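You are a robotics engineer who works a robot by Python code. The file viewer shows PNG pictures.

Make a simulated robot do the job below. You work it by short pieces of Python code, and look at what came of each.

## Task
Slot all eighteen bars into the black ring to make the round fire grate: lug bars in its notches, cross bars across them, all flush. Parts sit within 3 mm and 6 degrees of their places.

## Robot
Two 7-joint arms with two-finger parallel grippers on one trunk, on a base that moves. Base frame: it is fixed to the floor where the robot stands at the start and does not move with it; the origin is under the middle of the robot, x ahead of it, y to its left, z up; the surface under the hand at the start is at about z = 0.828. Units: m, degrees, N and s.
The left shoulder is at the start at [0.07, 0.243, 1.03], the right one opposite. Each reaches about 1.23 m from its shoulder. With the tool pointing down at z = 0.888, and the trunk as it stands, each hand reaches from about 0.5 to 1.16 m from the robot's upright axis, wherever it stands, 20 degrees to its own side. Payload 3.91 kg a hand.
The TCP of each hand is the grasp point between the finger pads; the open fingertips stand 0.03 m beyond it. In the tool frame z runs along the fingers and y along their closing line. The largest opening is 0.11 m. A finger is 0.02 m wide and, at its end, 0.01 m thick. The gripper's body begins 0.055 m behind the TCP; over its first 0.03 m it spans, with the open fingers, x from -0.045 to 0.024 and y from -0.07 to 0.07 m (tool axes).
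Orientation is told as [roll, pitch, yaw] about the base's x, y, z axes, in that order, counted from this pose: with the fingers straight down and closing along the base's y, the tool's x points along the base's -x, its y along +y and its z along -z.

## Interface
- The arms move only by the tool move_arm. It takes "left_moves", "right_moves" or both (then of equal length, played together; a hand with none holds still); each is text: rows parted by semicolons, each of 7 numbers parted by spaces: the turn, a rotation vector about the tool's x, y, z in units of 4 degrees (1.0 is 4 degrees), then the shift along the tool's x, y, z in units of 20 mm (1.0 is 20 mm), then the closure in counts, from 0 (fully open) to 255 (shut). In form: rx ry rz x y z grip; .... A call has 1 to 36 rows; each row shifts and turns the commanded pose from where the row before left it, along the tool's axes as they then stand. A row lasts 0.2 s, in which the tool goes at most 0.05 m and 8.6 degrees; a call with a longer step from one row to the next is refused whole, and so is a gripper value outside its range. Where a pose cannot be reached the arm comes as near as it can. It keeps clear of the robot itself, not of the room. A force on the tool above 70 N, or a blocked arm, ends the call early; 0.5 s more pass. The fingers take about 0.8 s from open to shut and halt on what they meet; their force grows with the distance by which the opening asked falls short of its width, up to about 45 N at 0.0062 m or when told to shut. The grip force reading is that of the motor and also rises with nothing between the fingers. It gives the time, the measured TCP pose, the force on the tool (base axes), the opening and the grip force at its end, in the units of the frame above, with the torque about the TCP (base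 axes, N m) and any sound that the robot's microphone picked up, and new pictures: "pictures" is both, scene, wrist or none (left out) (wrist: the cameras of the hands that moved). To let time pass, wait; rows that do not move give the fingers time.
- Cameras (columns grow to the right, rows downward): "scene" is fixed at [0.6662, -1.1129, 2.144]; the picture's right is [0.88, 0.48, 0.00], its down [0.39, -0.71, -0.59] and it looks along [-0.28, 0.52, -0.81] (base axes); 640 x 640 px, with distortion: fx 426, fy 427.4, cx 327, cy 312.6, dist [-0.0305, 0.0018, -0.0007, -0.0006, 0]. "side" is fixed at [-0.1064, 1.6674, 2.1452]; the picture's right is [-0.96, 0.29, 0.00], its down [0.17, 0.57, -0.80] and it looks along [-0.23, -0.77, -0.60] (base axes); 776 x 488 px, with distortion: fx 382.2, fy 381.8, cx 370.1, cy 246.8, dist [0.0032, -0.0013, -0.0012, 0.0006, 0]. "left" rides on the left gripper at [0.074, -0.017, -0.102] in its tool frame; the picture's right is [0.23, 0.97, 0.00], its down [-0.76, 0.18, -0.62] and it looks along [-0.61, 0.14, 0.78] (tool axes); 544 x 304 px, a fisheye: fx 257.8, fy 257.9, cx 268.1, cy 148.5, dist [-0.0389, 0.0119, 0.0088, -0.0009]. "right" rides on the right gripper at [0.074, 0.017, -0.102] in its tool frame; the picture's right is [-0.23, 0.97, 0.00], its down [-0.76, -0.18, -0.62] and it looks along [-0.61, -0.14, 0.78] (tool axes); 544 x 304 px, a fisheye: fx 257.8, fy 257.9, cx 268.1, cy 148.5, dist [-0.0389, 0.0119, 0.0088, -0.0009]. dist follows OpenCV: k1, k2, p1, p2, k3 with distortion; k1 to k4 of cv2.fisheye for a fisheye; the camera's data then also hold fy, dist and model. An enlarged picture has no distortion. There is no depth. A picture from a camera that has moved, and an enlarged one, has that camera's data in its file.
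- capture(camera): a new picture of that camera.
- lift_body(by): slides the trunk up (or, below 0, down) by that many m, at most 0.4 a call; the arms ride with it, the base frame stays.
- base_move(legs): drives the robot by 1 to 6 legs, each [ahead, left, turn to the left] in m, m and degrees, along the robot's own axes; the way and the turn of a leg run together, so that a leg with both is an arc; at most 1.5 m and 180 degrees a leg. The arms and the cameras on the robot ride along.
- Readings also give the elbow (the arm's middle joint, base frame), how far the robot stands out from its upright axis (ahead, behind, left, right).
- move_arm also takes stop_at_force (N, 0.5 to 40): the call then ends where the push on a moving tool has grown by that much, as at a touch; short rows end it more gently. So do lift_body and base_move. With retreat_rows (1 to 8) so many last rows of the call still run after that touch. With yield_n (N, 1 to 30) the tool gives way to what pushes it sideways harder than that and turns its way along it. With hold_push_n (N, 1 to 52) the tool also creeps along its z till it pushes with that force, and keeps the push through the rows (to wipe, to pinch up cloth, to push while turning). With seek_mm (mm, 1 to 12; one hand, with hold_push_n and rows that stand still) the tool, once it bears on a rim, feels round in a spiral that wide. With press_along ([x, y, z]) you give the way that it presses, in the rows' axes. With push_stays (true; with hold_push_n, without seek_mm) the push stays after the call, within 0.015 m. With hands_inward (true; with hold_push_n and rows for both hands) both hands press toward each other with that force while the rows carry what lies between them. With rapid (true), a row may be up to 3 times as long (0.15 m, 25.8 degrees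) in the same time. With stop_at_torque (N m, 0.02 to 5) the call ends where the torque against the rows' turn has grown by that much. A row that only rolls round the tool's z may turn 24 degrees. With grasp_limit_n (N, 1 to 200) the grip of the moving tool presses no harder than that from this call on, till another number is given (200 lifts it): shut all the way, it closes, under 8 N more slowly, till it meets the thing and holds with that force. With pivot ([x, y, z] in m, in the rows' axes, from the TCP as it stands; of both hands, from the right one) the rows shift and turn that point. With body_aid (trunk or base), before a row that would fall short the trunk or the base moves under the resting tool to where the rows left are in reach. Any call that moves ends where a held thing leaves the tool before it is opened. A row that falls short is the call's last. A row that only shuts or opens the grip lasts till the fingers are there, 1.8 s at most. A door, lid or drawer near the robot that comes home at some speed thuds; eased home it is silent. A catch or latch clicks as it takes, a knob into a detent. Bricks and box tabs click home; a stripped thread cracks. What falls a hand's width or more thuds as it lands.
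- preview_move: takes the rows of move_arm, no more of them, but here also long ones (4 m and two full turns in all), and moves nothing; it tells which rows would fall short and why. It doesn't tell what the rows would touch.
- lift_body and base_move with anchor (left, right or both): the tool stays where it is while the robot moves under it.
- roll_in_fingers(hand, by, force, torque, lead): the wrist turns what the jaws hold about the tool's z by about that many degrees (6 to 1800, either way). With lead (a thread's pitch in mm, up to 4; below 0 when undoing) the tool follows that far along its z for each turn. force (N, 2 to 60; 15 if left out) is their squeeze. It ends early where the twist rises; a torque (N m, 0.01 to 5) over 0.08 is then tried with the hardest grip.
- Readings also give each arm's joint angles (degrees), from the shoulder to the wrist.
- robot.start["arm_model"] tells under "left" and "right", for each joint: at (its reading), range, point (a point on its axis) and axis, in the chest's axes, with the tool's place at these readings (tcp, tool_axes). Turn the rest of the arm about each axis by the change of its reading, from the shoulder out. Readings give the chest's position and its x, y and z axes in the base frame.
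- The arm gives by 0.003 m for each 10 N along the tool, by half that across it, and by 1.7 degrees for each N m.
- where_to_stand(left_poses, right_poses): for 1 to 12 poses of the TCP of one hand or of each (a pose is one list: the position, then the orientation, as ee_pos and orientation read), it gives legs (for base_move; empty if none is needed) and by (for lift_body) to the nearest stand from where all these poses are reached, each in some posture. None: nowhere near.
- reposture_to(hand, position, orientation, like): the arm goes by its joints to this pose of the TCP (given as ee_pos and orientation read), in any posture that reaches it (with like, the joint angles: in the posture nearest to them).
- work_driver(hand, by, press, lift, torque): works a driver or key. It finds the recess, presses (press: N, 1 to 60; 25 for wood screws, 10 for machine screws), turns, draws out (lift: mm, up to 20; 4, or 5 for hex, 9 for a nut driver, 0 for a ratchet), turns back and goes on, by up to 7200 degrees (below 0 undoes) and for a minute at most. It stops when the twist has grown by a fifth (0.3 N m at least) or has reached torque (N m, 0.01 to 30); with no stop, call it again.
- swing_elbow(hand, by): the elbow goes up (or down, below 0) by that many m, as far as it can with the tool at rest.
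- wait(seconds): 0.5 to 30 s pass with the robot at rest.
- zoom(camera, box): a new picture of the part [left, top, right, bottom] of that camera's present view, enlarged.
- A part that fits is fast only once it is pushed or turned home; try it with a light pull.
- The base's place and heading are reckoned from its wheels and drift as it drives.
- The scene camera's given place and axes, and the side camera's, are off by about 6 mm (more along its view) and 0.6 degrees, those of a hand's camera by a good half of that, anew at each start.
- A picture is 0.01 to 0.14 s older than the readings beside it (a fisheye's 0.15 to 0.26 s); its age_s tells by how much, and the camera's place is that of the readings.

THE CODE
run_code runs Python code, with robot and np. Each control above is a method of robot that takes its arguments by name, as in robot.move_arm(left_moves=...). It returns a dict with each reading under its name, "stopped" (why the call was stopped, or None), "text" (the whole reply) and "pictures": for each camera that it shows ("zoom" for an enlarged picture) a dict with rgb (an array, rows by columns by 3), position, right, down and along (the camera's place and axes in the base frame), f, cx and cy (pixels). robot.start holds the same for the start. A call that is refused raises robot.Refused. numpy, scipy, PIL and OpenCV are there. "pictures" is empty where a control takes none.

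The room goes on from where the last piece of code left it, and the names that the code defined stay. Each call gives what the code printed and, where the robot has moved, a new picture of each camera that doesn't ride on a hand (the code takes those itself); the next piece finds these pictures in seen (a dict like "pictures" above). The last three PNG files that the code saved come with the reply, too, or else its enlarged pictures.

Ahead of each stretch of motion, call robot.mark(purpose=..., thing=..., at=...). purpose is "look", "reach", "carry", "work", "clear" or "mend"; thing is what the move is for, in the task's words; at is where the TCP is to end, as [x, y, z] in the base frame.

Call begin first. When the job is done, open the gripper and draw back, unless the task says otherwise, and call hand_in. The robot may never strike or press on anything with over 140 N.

Request:
begin()

```text
The code runs in /workdir/runs/start0.
t: 0.0
left_ee_pos: [0.7219, -0.1095, 1.0818]
left_orientation: [0.0, -0.1, 0.1]
left_force: [-0.6, -0.5, 0.1]
left_ft_torque: [0.0, 0.01, -0.02]
left_opening: 0.1101
left_gripper_force: 0.1
left_joint angles: [98.3, 15.7, -73.4, 92.9, -81.1, 107.9, -100.2]
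left_elbow: [0.5918, 0.3557, 1.1202]
right_ee_pos: [0.5706, -0.6806, 1.0824]
right_orientation: [0.1, 0.0, 0.0]
right_force: [0.1, 0.3, -0.1]
right_ft_torque: [0.0, 0.01, -0.02]
right_opening: 0.1099
right_gripper_force: 0.1
right_joint angles: [11.1, 104.4, 4.3, 103.9, 107.5, -101.0, 14.8]
right_elbow: [0.0808, -0.7652, 1.1715]
trunk travel left (down, up): [-0.475, 0.465]
robot x, y, heading: [0.0011, 0.0017, -0.1]
stands out: [0.774, 0.27, 0.433, 0.855]
chest position: [0.0081, -0.0048, 1.03]
chest axes: [[1.0, 0.0, -0.008], [0.0, 1.0, 0.0047], [0.008, -0.0047, 1.0]]
at 0 s; pictures: scene, side
```

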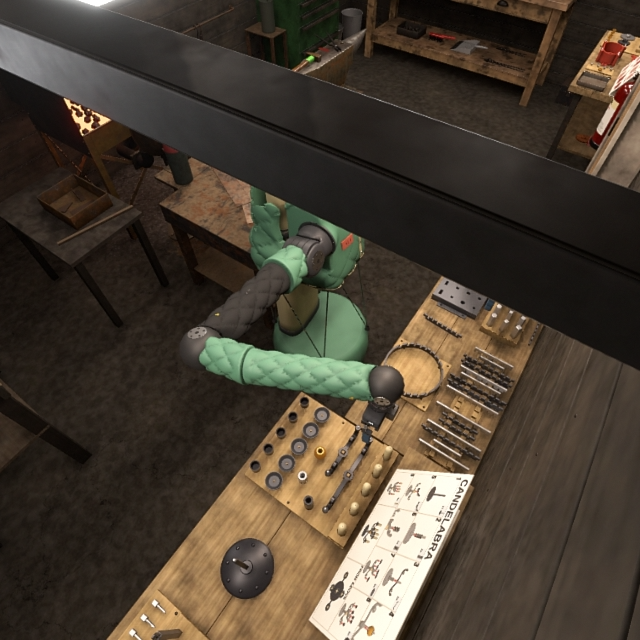

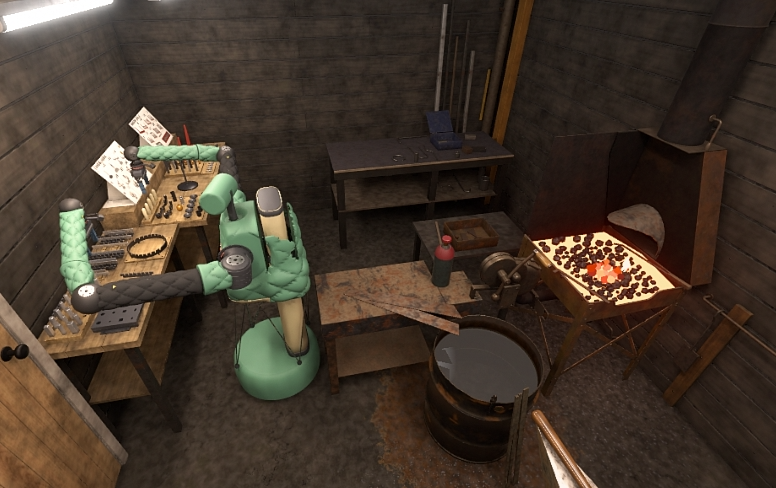

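```python
from PIL import Image
import cv2, json
print(robot.start.keys())
for k,v in robot.start['pictures'].items():
    print(k,{a:(b if a!='rgb' else b.shape) for a,b in v.items()})
def save(p,name,s=1):
    im=Image.fromarray(p['rgb'] if isinstance(p,dict) else p)
    if s!=1: im=im.resize((int(im.width*s),int(im.height*s)),Image.LANCZOS)
    im.save(name)
z=robot.zoom(camera='scene',box=[360,280,560,480])
print({a:(b if a!='rgb' else b.shape) for a,b in z['pictures']['zoom'].items()})
save(z['pictures']['zoom'],'z1.png')
l=robot.capture(camera='left'); save(l['pictures']['left'],'l.png',2)
print({a:(b if a!='rgb' else b.shape) for a,b in l['pictures']['left'].items()})
r=robot.capture(camera='right'); save(r['pictures']['right'],'r.png',2)
print(robot.start['arm_model'])
```

```text
dict_keys(['stopped', 'text', 't', 'left_ee_pos', 'left_orientation', 'left_force', 'left_ft_torque', 'left_opening', 'left_gripper_force', 'left_joint angles', 'left_elbow', 'right_ee_pos', 'right_orientation', 'right_force', 'right_ft_torque', 'right_opening', 'right_gripper_force', 'right_joint angles', 'right_elbow', 'trunk travel left (down, up)', 'robot x, y, heading', 'stands out', 'chest position', 'chest axes', 'pictures', 'arm_model'])
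scene {'position': array([ 0.6662, -1.1129,  2.144 ]), 'right': array([0.8761, 0.4821, 0.    ]), 'down': array([ 0.3894, -0.7077, -0.5895]), 'along': array([-0.2842,  0.5164, -0.8078]), 'f': 426.0, 'cx': 327.0, 'cy': 312.6, 'fy': 427.4, 'dist': array([-0.0305,  0.0018, -0.0007, -0.0006,  0.    ]), 'model': 'radial', 'age_s': 0.093, 'rgb': (640, 640, 3)}
right {'position': array([ 0.4987, -0.6634,  1.1834]), 'right': array([ 2.270e-01,  9.739e-01, -1.000e-04]), 'down': array([ 0.7623, -0.1776,  0.6224]), 'along': array([ 0.6061, -0.1414, -0.7827]), 'f': 257.8, 'cx': 268.1, 'cy': 148.5, 'fy': 257.9, 'dist': array([-0.0389,  0.0119,  0.0088, -0.0009]), 'model': 'fisheye', 'age_s': 0.15, 'rgb': (304, 544, 3)}
left {'position': array([ 0.6481, -0.1273,  1.1832]), 'right': array([-2.288e-01,  9.735e-01,  6.000e-04]), 'down': array([0.7615, 0.1786, 0.6231]), 'along': array([ 0.6064,  0.143 , -0.7822]), 'f': 257.8, 'cx': 268.1, 'cy': 148.5, 'fy': 257.9, 'dist': array([-0.0389,  0.0119,  0.0088, -0.0009]), 'model': 'fisheye', 'age_s': 0.21, 'rgb': (304, 544, 3)}
side {'position': array([-0.1064,  1.6674,  2.1452]), 'right': array([-0.9562,  0.2927,  0.    ]), 'down': array([ 0.1748,  0.5711, -0.802 ]), 'along': array([-0.2348, -0.7669, -0.5973]), 'f': 382.2, 'cx': 370.1, 'cy': 246.8, 'fy': 381.8, 'dist': array([ 0.0032, -0.0013, -0.0012,  0.0006,  0.    ]), 'model': 'radial', 'age_s': 0.046, 'rgb': (488, 776, 3)}
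{'position': array([ 0.6662, -1.1129,  2.144 ]), 'right': array([0.8761, 0.4821, 0.    ]), 'down': array([ 0.3894, -0.7077, -0.5895]), 'along': array([-0.2842,  0.5164, -0.8078]), 'f': 1338.6, 'cx': -103.8, 'cy': 104.9, 'age_s': 0.093, 'rgb': (640, 640, 3)}
{'position': array([ 0.6481, -0.1273,  1.1832]), 'right': array([-2.288e-01,  9.735e-01,  6.000e-04]), 'down': array([0.7615, 0.1786, 0.6231]), 'along': array([ 0.6064,  0.143 , -0.7822]), 'f': 257.8, 'cx': 268.1, 'cy': 148.5, 'fy': 257.9, 'dist': array([-0.0389,  0.0119,  0.0088, -0.0009]), 'model': 'fisheye', 'age_s': 0.21, 'rgb': (304, 544, 3)}
{'left': {'at': [98.33, 15.7, -73.44, 92.95, -81.06, 107.88, -100.2], 'range': [[-66.0, 170.0], [-23.0, 147.0], [-147.0, 147.0], [2.0, 144.0], [-164.0, 164.0], [-115.0, 115.0], [-172.0, 172.0]], 'point': [[0.0617, 0.1607, 0.0005], [0.0617, 0.2473, 0.0001], [0.2161, 0.2913, 0.0238], [0.5841, 0.3598, 0.0911], [0.6459, 0.2189, 0.1479], [0.7015, -0.0981, 0.2557], [0.7024, -0.0986, 0.2007]], 'axis': [[0.0, -1.0, 0.0047], [-0.1528, 0.0046, 0.9882], [-0.9514, -0.2713, -0.1459], [0.2227, -0.2788, -0.9342], [-0.1635, 0.934, -0.3178], [0.984, 0.1775, 0.0152], [-0.017, 0.0085, 0.9998]], 'slides': [False, False, False, False, False, False, False], 'tcp': [0.7047, -0.0997, 0.0658], 'tool_axes': [[-0.9999, -0.0003, -0.017], [-0.0002, 1.0, -0.0085], [0.017, -0.0085, -0.9998]]}, 'right': {'at': [11.1, 104.43, 4.25, 103.91, 107.49, -100.97, 14.77], 'range': [[-66.0, 170.0], [-23.0, 147.0], [-147.0, 147.0], [2.0, 144.0], [-164.0, 164.0], [-115.0, 115.0], [-172.0, 172.0]], 'point': [[0.0617, -0.1511, 0.0019], [0.0617, -0.2377, 0.0024], [0.0536, -0.3946, 0.0427], [0.0704, -0.7601, 0.1469], [0.2284, -0.7545, 0.1906], [0.5497, -0.6691, 0.2593], [0.5505, -0.6696, 0.2043]], 'axis': [[0.0, -1.0, 0.0047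], [-0.9797, -0.0009, -0.2004], [-0.05, -0.9673, 0.2487], [-0.2662, 0.2529, 0.9302], [0.9464, 0.2517, 0.2024], [0.2545, -0.967, 0.0126], [0.0152, -0.0091, -0.9998]], 'slides': [False, False, False, False, False, False, False], 'tcp': [0.5525, -0.6708, 0.0693], 'tool_axes': [[-0.9999, 0.0003, -0.0152], [0.0004, 1.0, -0.0091], [0.0152, -0.0091, -0.9998]]}}
at 0 s; pictures: z1.png, l.png, r.png
```

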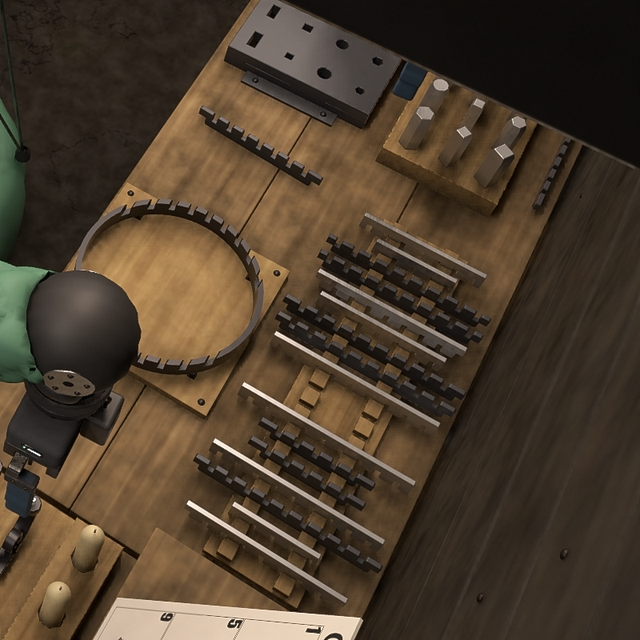

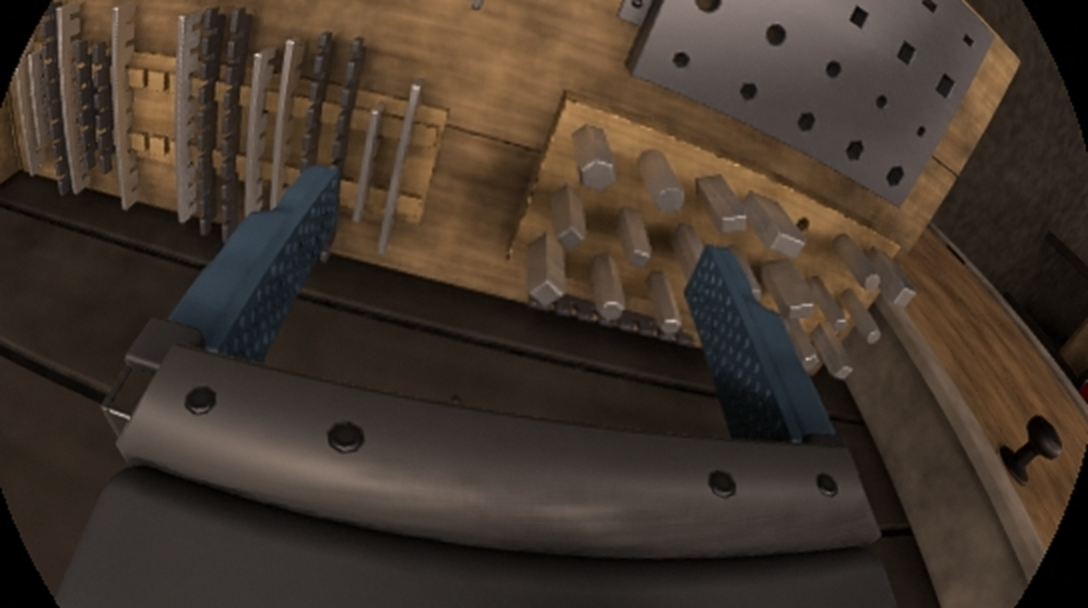

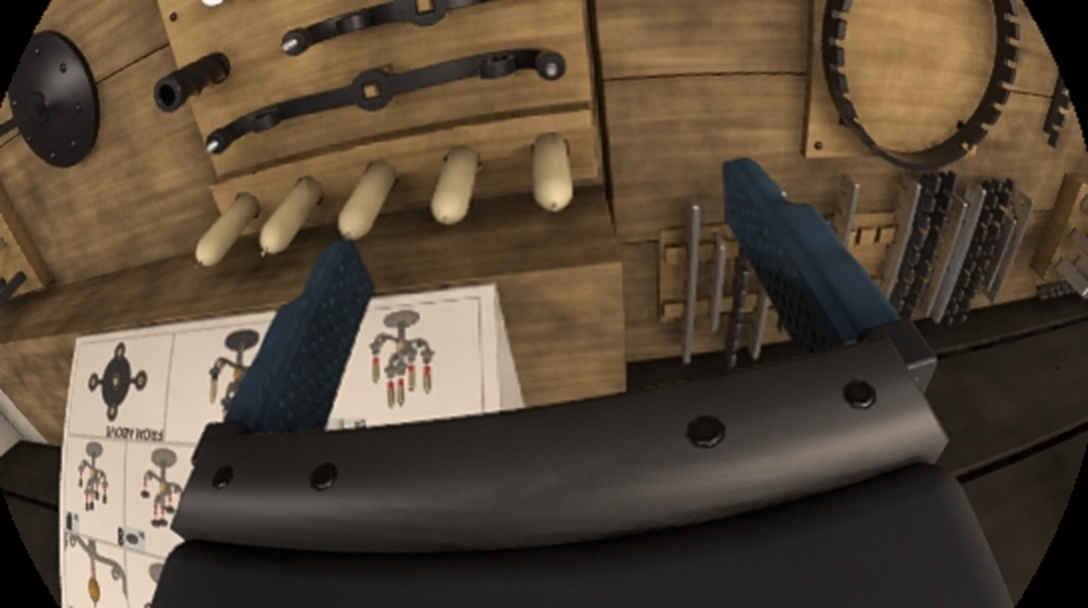

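```python
Z={}
def zm(cam,box,name):
    z=robot.zoom(camera=cam,box=box)['pictures']['zoom']; save(z,name+'.png',1.5); Z[name]=z; return z
zm('scene',[410,385,510,485],'s_rack1')
zm('scene',[430,335,530,435],'s_rack2')
zm('scene',[372,305,472,415],'s_ring')
```

```text
at 0 s; pictures: s_rack1.png, s_rack2.png, s_ring.png
```

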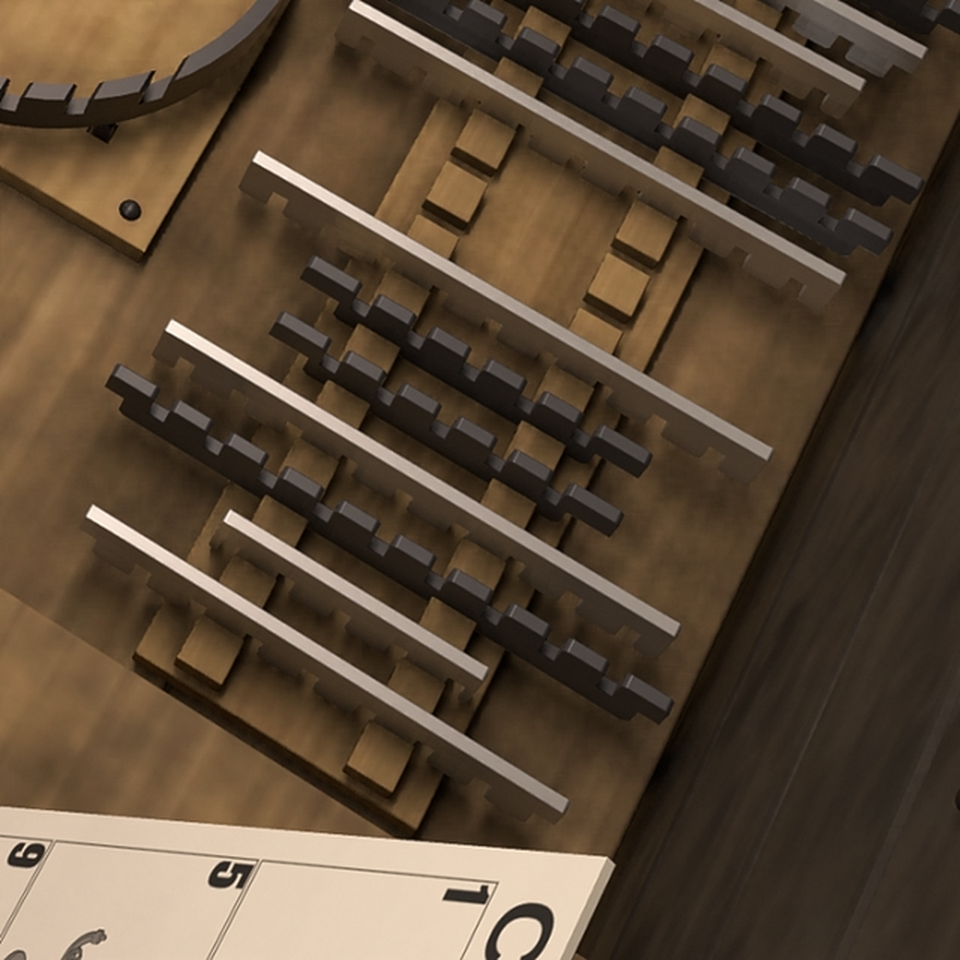

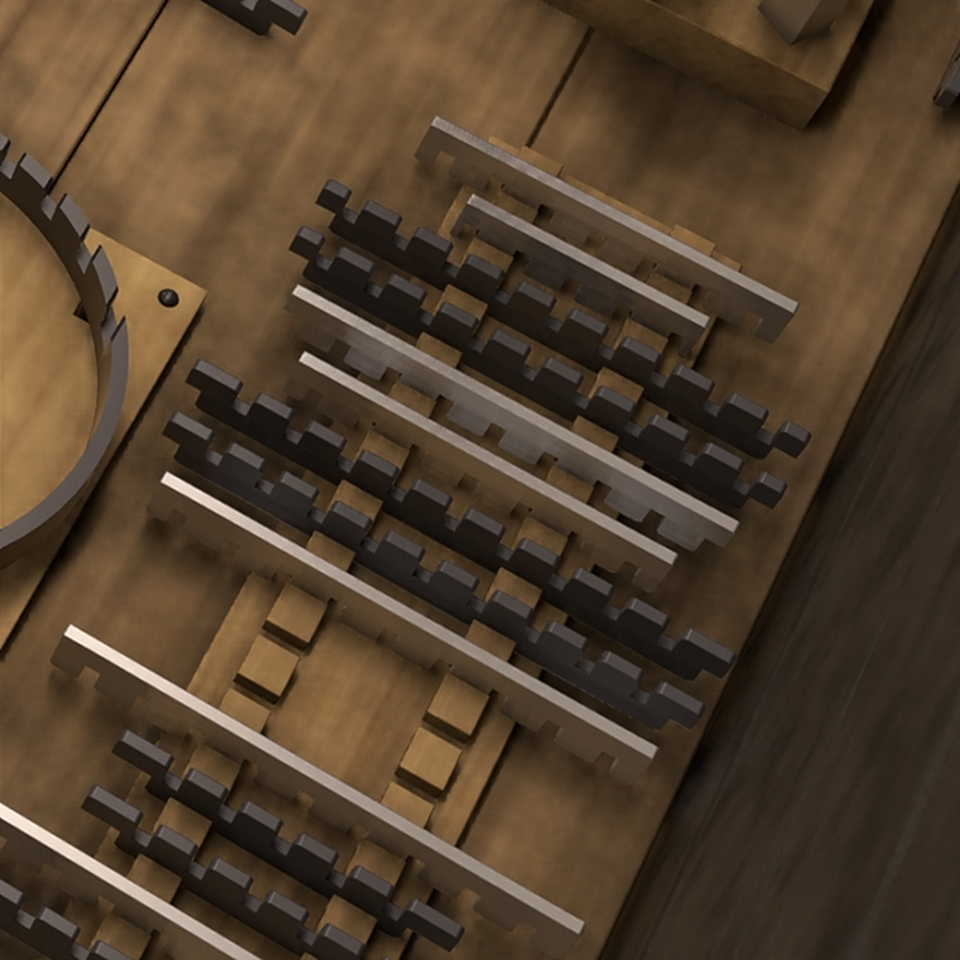

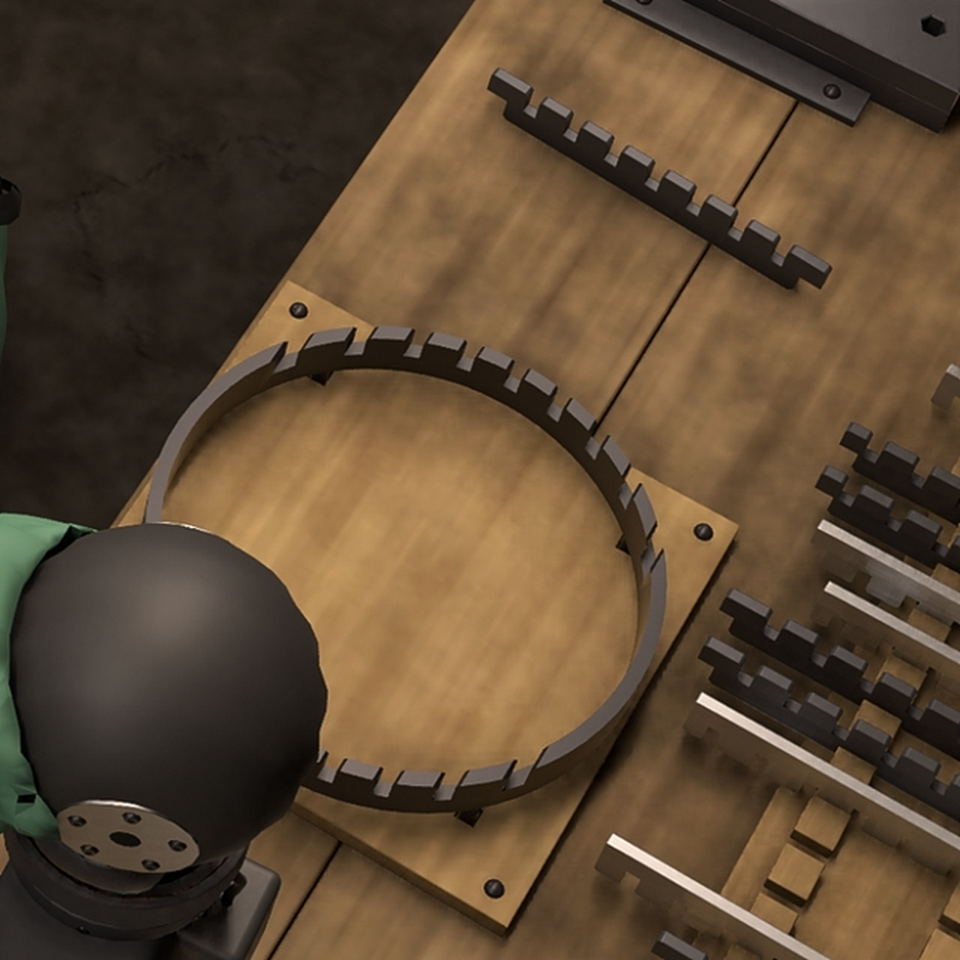

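```python
zm('scene',[470,280,570,380],'s_loose2')
zm('side',[20,200,190,360],'d_all')
zm('left',[230,90,400,200],'l_loose2')
```

```text
at 0 s; pictures: s_loose2.png, d_all.png, l_loose2.png
```

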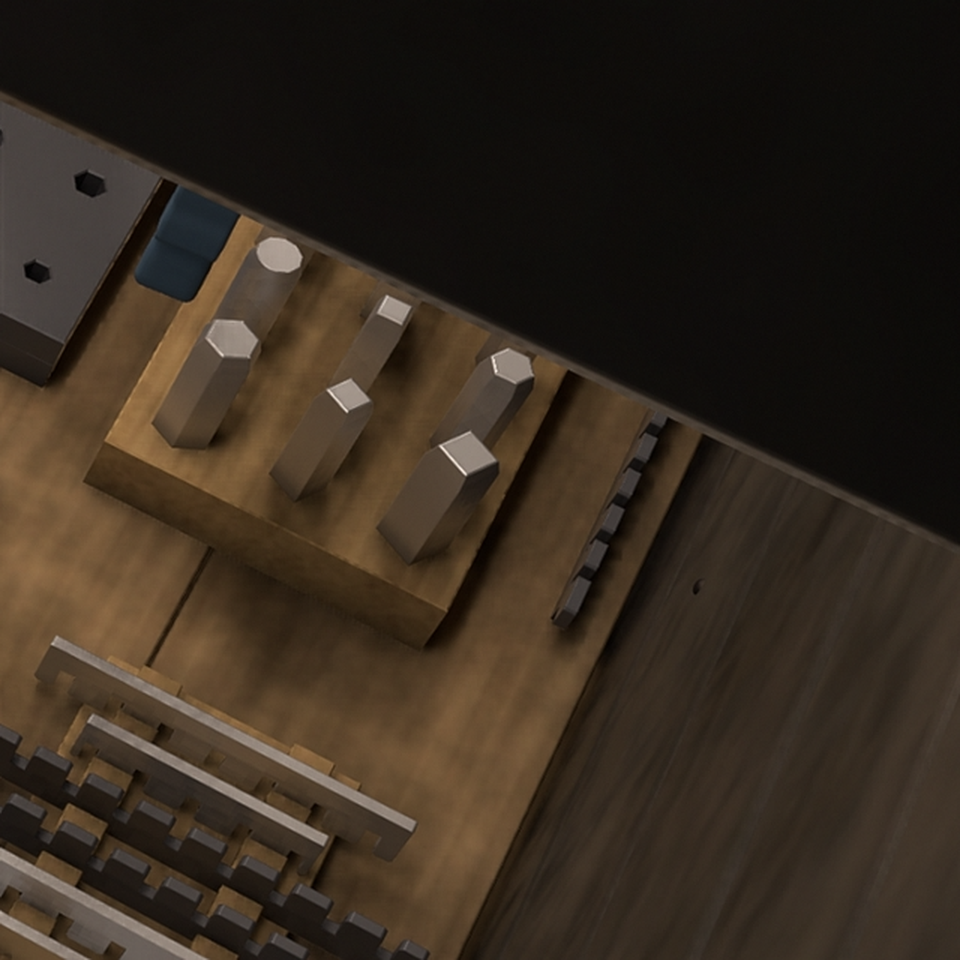

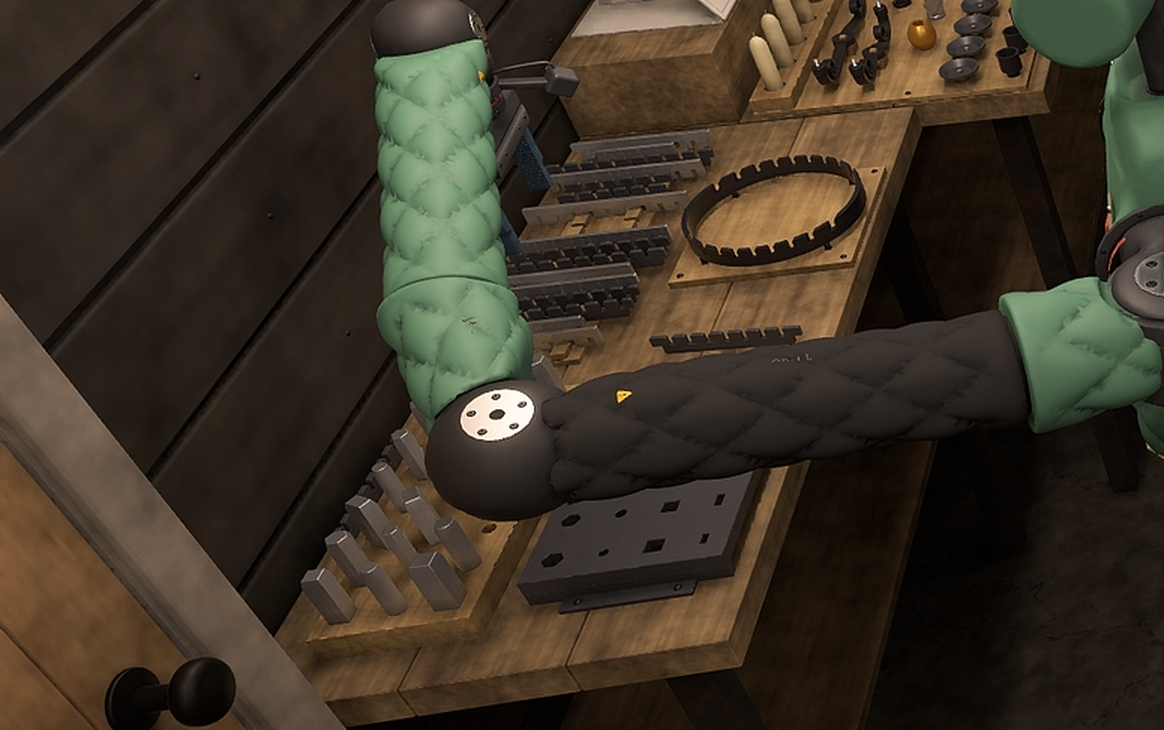

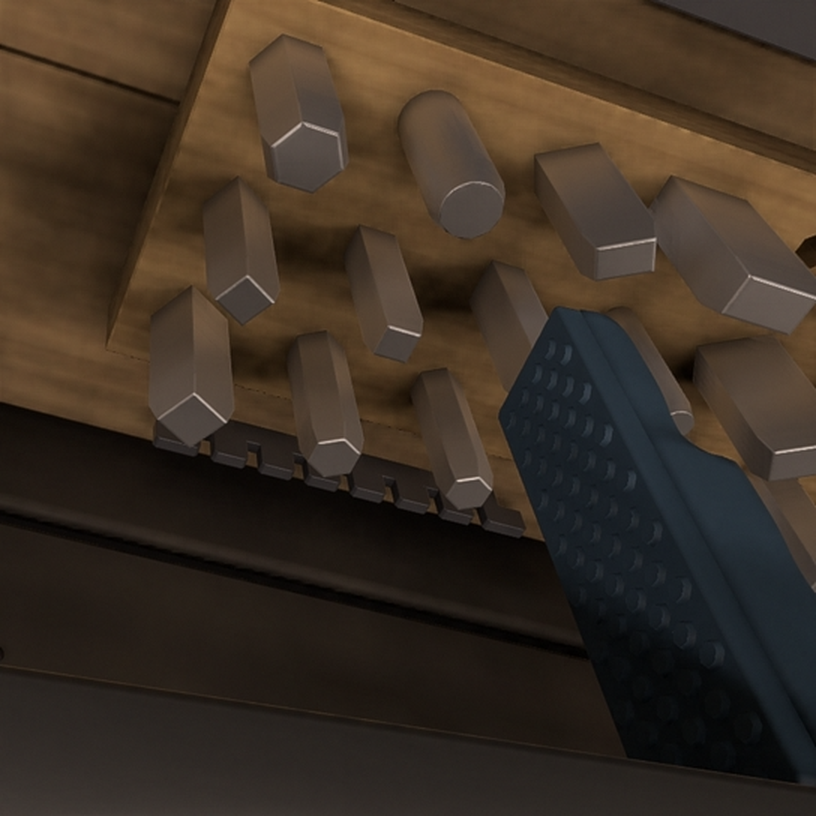

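```python
from scipy.spatial.transform import Rotation as Rot
from scipy.optimize import least_squares
np.set_printoptions(precision=4,suppress=True,linewidth=160)
def camR(p):
    M=np.array([p['right'],p['down'],p['along']],float)
    U,S,Vt=np.linalg.svd(M); return U@Vt
def proj(p,X):
    X=np.atleast_2d(np.array(X,float)); c=(X-p['position'])@camR(p).T
    x=c[:,0]/c[:,2]; y=c[:,1]/c[:,2]; m=p.get('model')
    if m=='fisheye':
        r=np.hypot(c[:,0],c[:,1]); th=np.arctan2(r,c[:,2]); k=p['dist']
        td=th*(1+k[0]*th**2+k[1]*th**4+k[2]*th**6+k[3]*th**8); x=td*c[:,0]/np.maximum(r,1e-12); y=td*c[:,1]/np.maximum(r,1e-12)
    elif m=='radial':
        k=p['dist']; r2=x*x+y*y; g=1+k[0]*r2+k[1]*r2**2+k[4]*r2**3
        x,y=x*g+2*k[2]*x*y+k[3]*(r2+2*x*x), y*g+k[2]*(r2+2*y*y)+2*k[3]*x*y
    return np.stack([p['f']*x+p['cx'],p.get('fy',p['f'])*y+p['cy']],1)
def ray(p,uv,s=1):
    u,v=(np.array(uv,float)+0.5)/s-0.5
    x=(u-p['cx'])/p['f']; y=(v-p['cy'])/p.get('fy',p['f']); m=p.get('model')
    if m=='fisheye':
        td=np.hypot(x,y); th=td; k=p['dist']
        for i in range(30): th=td/(1+k[0]*th**2+k[1]*th**4+k[2]*th**6+k[3]*th**8)
        d=np.array([np.sin(th)*x/td,np.sin(th)*y/td,np.cos(th)])
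    elif m=='radial':
        q=cv2.undistortPoints(np.array([[[x,y]]]),np.eye(3),np.array(p['dist']))[0,0]; d=np.array([q[0],q[1],1])
    else: d=np.array([x,y,1.])
    d=camR(p).T@d; return np.array(p['position'],float),d/np.linalg.norm(d)
def onz(p,uv,z,s=1):
    o,d=ray(p,uv,s); return o+d*(z-o[2])/d[2]
def tri(rays):
    A=np.zeros((3,3)); b=np.zeros(3)
    for o,d in rays: M=np.eye(3)-np.outer(d,d); A+=M; b+=M@o
    X=np.linalg.solve(A,b); return X,[round(float(np.linalg.norm(np.cross(X-o,d))),4) for o,d in rays]
L0=l['pictures']['left']; R0=r['pictures']['right']
# base plate screws
print('screw far +y',tri([ray(Z['s_ring'],(703,531),1.5),ray(Z['d_all'],(680,276),1.5)]))
print('screw near +y',tri([ray(Z['s_ring'],(298,310),1.5),ray(Z['d_all'],(843,257),1.5)]))
print('screw far -y',tri([ray(Z['s_ring'],(493,888),1.5),ray(R0,(819,146),2)]))
print('loose2 end',tri([ray(Z['s_loose2'],(562,620),1.5),ray(Z['l_loose2'],(154,441),1.5)]))
print('peg sq',tri([ray(Z['s_loose2'],(468,453),1.5),ray(Z['l_loose2'],(194,420),1.5)]))
print('peg hex',tri([ray(Z['s_loose2'],(511,366),1.5),ray(Z['l_loose2'],(336,457),1.5)]))
print('peg hex0',tri([ray(Z['s_loose2'],(231,339),1.5),ray(Z['l_loose2'],(308,157),1.5)]))
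print('bar18 ends',tri([ray(Z['s_rack2'],(434,121),1.5),ray(L0,(416,86),2)]),tri([ray(Z['s_rack2'],(795,304),1.5),ray(L0,(382,252),2)]))
print('bar1 ends',tri([ray(Z['s_rack1'],(90,511),1.5),ray(R0,(695,206),2)]),tri([ray(Z['s_rack1'],(565,805),1.5),ray(R0,(687,361),2)]))
print('loose1',tri([ray(Z['s_ring'],(496,73),1.5),ray(Z['d_all'],(801,327),1.5)]),tri([ray(Z['s_ring'],(827,271),1.5),ray(Z['d_all'],(651,337),1.5)]))
for uv in [(702,436),(600,660),(470,950)]: print('table edge',onz(Z['s_loose2'],uv,0.828,1.5))
zm('left',[0,0,240,140],'l_rack');zm('right',[380,0,544,180],'r_ring')
```

```text
screw far +y (array([ 0.6873, -0.2772,  0.8397]), [0.001, 0.001])
screw near +y (array([ 0.505 , -0.2592,  0.8404]), [0.001, 0.001])
screw far -y (array([ 0.6689, -0.4675,  0.8385]), [0.0066, 0.0066])
loose2 end (array([ 0.9121, -0.0701,  0.8569]), [0.0024, 0.0024])
peg sq (array([ 0.8504, -0.0701,  0.9234]), [0.0046, 0.0046])
peg hex (array([ 0.8551, -0.0231,  0.9228]), [0.005, 0.005])
peg hex0 (array([ 0.7588, -0.0653,  0.9303]), [0.0039, 0.0039])
bar18 ends (array([ 0.7452, -0.1812,  0.8724]), [0.0023, 0.0023]) (array([ 0.8815, -0.1923,  0.8673]), [0.0042, 0.0042])
bar1 ends (array([ 0.6932, -0.5839,  0.8638]), [0.0066, 0.0066]) (array([ 0.8582, -0.5975,  0.8596]), [0.0058, 0.0058])
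loose1 (array([ 0.5317, -0.115 ,  0.8522]), [0.0015, 0.0015]) (array([ 0.69  , -0.1446,  0.8532]), [0.0002, 0.0002])
table edge [0.948  0.0699 0.828 ]
table edge [ 0.9363 -0.0553  0.828 ]
table edge [ 0.9232 -0.2035  0.828 ]
at 0 s; pictures: l_rack.png, r_ring.png
```

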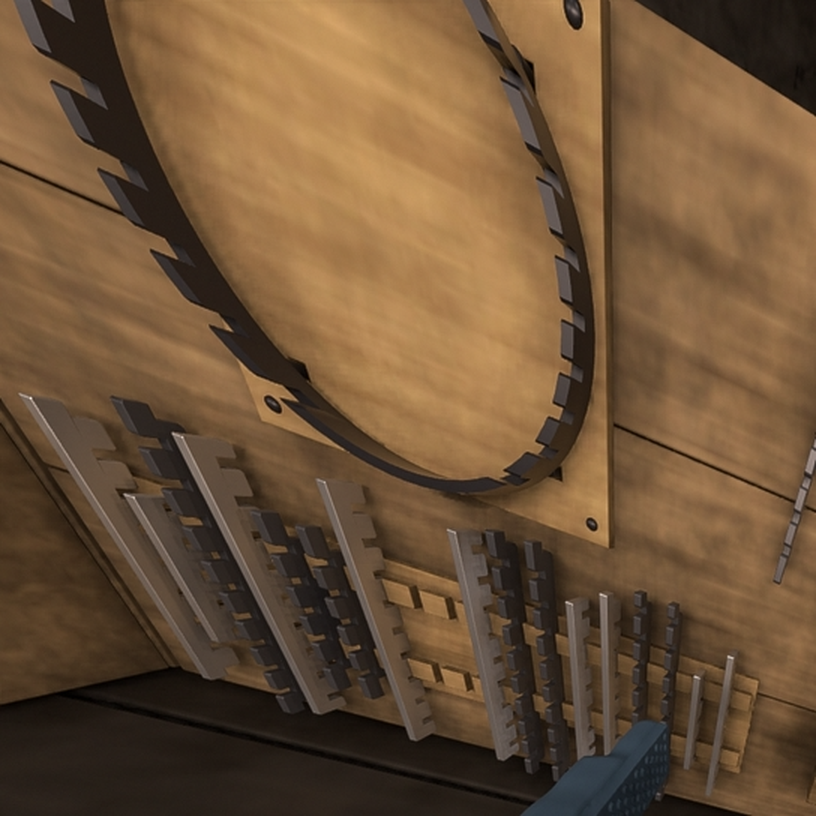

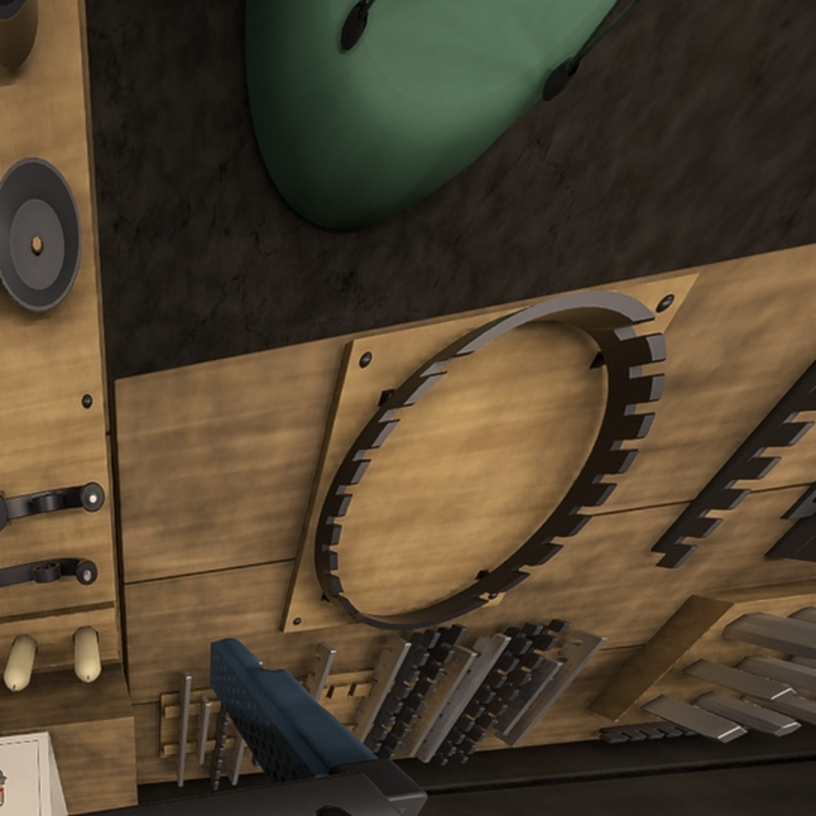

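```python
for k in ['l_rack','r_ring','l_loose2','d_all']: print(k,{a:(b if a!='rgb' else b.shape) for a,b in Z[k].items()})
zm('right',[420,0,510,90],'r_ring2')
zm('left',[200,130,380,220],'l_wall')
zm('scene',[470,330,640,500],'s_wall')
for k in ['r_ring2','l_wall']: print(k,{a:(b if a!='rgb' else b.shape) for a,b in Z[k].items()})
```

```text
l_rack {'position': array([ 0.6481, -0.1273,  1.1832]), 'right': array([-0.2288,  0.9735,  0.0006]), 'down': array([0.7615, 0.1786, 0.6231]), 'along': array([ 0.6064,  0.143 , -0.7822]), 'f': 257.7, 'cx': 552.4, 'cy': 552.4, 'age_s': 0.21, 'rgb': (544, 544, 3)}
r_ring {'position': array([ 0.4987, -0.6634,  1.1834]), 'right': array([ 0.227 ,  0.9739, -0.0001]), 'down': array([ 0.7623, -0.1776,  0.6224]), 'along': array([ 0.6061, -0.1414, -0.7827]), 'f': 230.0, 'cx': 50.5, 'cy': 493.2, 'age_s': 0.15, 'rgb': (544, 544, 3)}
l_loose2 {'position': array([ 0.6481, -0.1273,  1.1832]), 'right': array([-0.2288,  0.9735,  0.0006]), 'down': array([0.7615, 0.1786, 0.6231]), 'along': array([ 0.6064,  0.143 , -0.7822]), 'f': 742.4, 'cx': 112.8, 'cy': 283.7, 'age_s': 0.21, 'rgb': (544, 544, 3)}
d_all {'position': array([-0.1064,  1.6674,  2.1452]), 'right': array([-0.9562,  0.2927,  0.    ]), 'down': array([ 0.1748,  0.5711, -0.802 ]), 'along': array([-0.2348, -0.7669, -0.5973]), 'f': 1160.6, 'cx': 1193.2, 'cy': 141.9, 'age_s': 0.046, 'rgb': (487, 776, 3)}
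r_ring2 {'position': array([ 0.4987, -0.6634,  1.1834]), 'right': array([ 0.227 ,  0.9739, -0.0001]), 'down': array([ 0.7623, -0.1776,  0.6224]), 'along': array([ 0.6061, -0.1414, -0.7827]), 'f': 515.2, 'cx': -357.9, 'cy': 617.5, 'age_s': 0.15, 'rgb': (544, 544, 3)}
l_wall {'position': array([ 0.6481, -0.1273,  1.1832]), 'right': array([-0.2288,  0.9735,  0.0006]), 'down': array([0.7615, 0.1786, 0.6231]), 'along': array([ 0.6064,  0.143 , -0.7822]), 'f': 714.1, 'cx': 199.3, 'cy': 189.6, 'age_s': 0.21, 'rgb': (544, 544, 3)}
at 0 s; pictures: r_ring2.png, l_wall.png, s_wall.png
```

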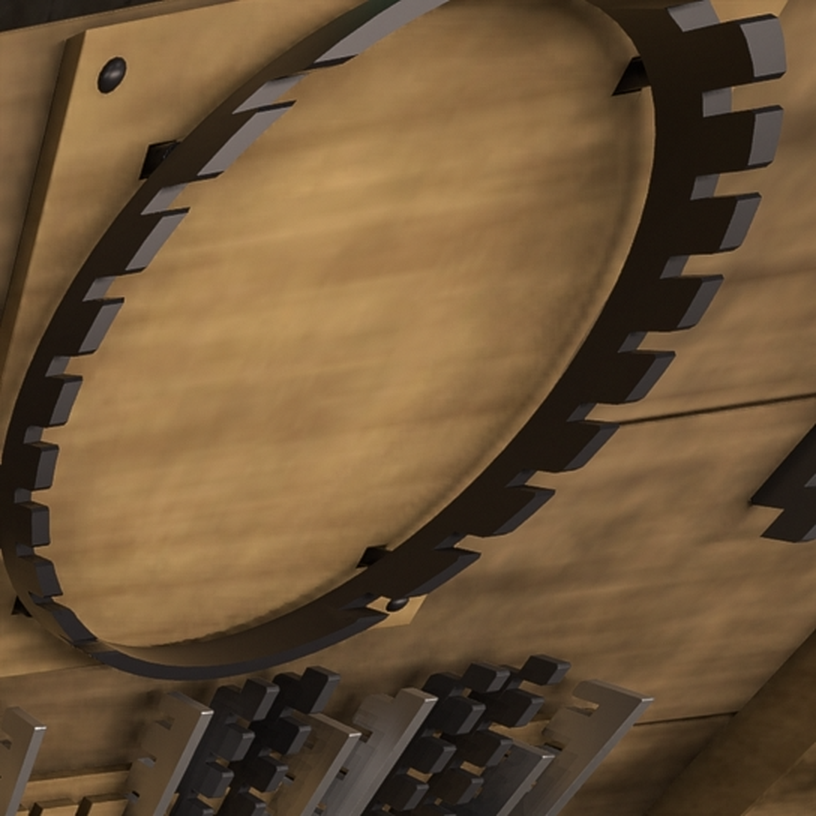

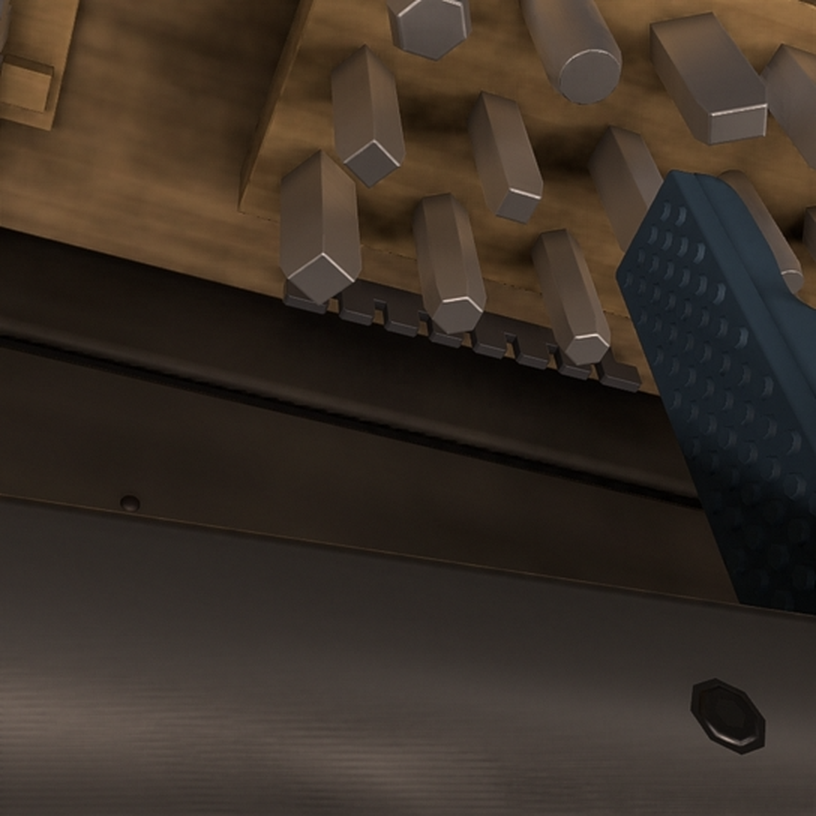

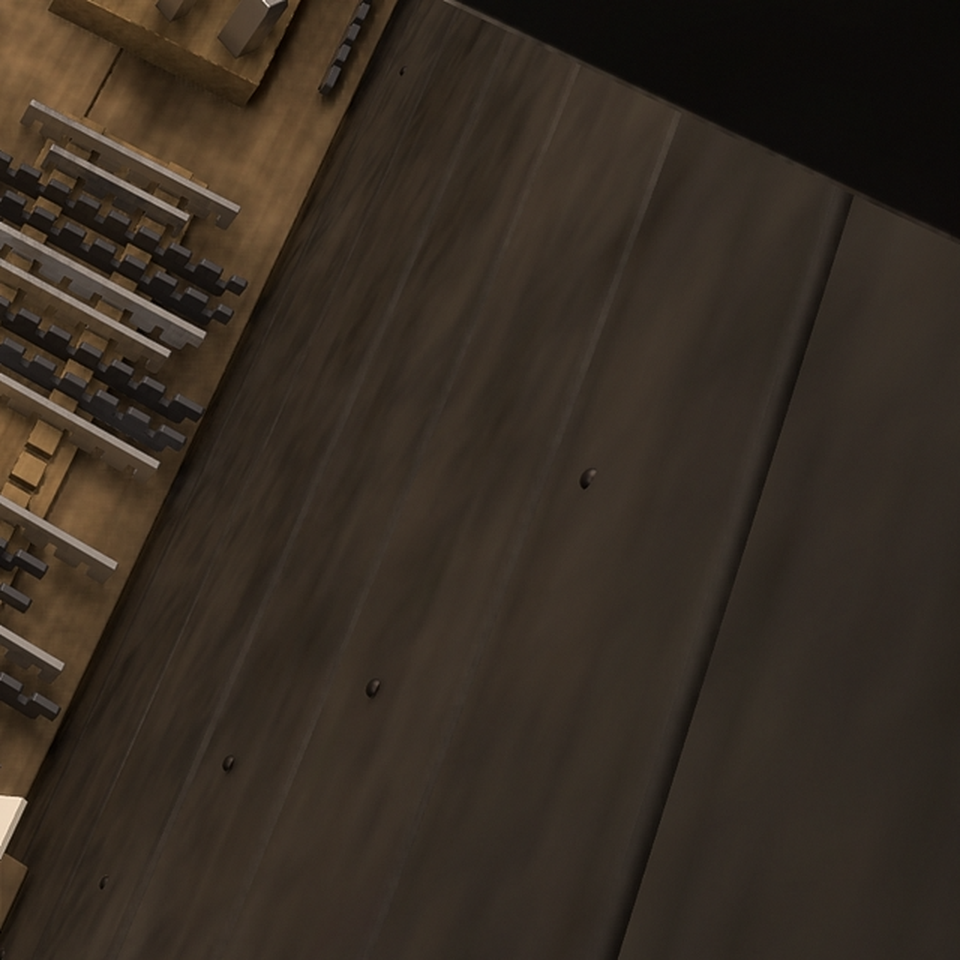

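```python
print('nail',tri([ray(Z['s_loose2'],(696,587),1.5),ray(Z['l_wall'],(130,503),1.5)]))
print('nail',tri([ray(Z['d_all'],(349,333),1.5),ray(Z['l_wall'],(130,503),1.5)]))
print('nail',tri([ray(Z['d_all'],(349,333),1.5),ray(Z['s_loose2'],(696,587),1.5)]))
def tiles(cam,box,step,size):
    out=[]
    for y in np.arange(box[1],box[3]-size+step,step):
        for x in np.arange(box[0],box[2]-size+step,step):
            x0=min(x,box[2]-size); y0=min(y,box[3]-size)
            out.append(robot.zoom(camera=cam,box=[int(x0),int(y0),int(x0+size),int(y0+size)])['pictures']['zoom'])
    return out
TS=tiles('scene',[360,280,560,480],50,100)
TL=tiles('left',[0,0,270,180],60,90)
TR=tiles('right',[304,0,544,210],60,90)
print(len(TS),len(TL),len(TR))
def ortho(ps,z,x0,x1,y0,y1,res,ang=0,org=(0,0)):
    # image: up = +x', left = +y'
    xs=np.arange(x1,x0,-res); ys=np.arange(y1,y0,-res)
    Yg,Xg=np.meshgrid(ys,xs); c,s=np.cos(np.radians(ang)),np.sin(np.radians(ang))
    P=np.stack([org[0]+c*Xg-s*Yg,org[1]+s*Xg+c*Yg,np.full_like(Xg,z)],-1).reshape(-1,3)
    out=np.zeros(Xg.shape+(3,),np.uint8); best=np.zeros(Xg.shape)
    for p in ps:
        uv=proj(p,P).reshape(Xg.shape+(2,)).astype(np.float32); h,w=p['rgb'].shape[:2]
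        front=(((P-p['position'])@np.array(p['along']))>0).reshape(Xg.shape)
        m=np.minimum(np.minimum(uv[...,0],w-1-uv[...,0]),np.minimum(uv[...,1],h-1-uv[...,1]))*front
        im=cv2.remap(p['rgb'],uv[...,0],uv[...,1],cv2.INTER_CUBIC)
        k=m>best; out[k]=im[k]; best[k]=m[k]
    return out
def gam(im,g=0.65): return (255*(im/255.)**g).astype(np.uint8)
save(gam(ortho(TS,0.865,0.45,0.95,-0.62,-0.08,0.0004)),'o_s.png')
save(gam(ortho(TL,0.865,0.45,0.95,-0.62,-0.08,0.0004)),'o_l.png')
save(gam(ortho(TR,0.865,0.45,0.95,-0.62,-0.08,0.0004)),'o_r.png')
```

```text
nail (array([ 0.9303, -0.1159,  0.9555]), [0.004, 0.004])
nail (array([ 0.9404, -0.118 ,  0.9436]), [0.0004, 0.0004])
nail (array([ 0.9341, -0.1074,  0.951 ]), [0.0003, 0.0003])
9 12 12
at 0 s; pictures: o_s.png, o_l.png, o_r.png
```

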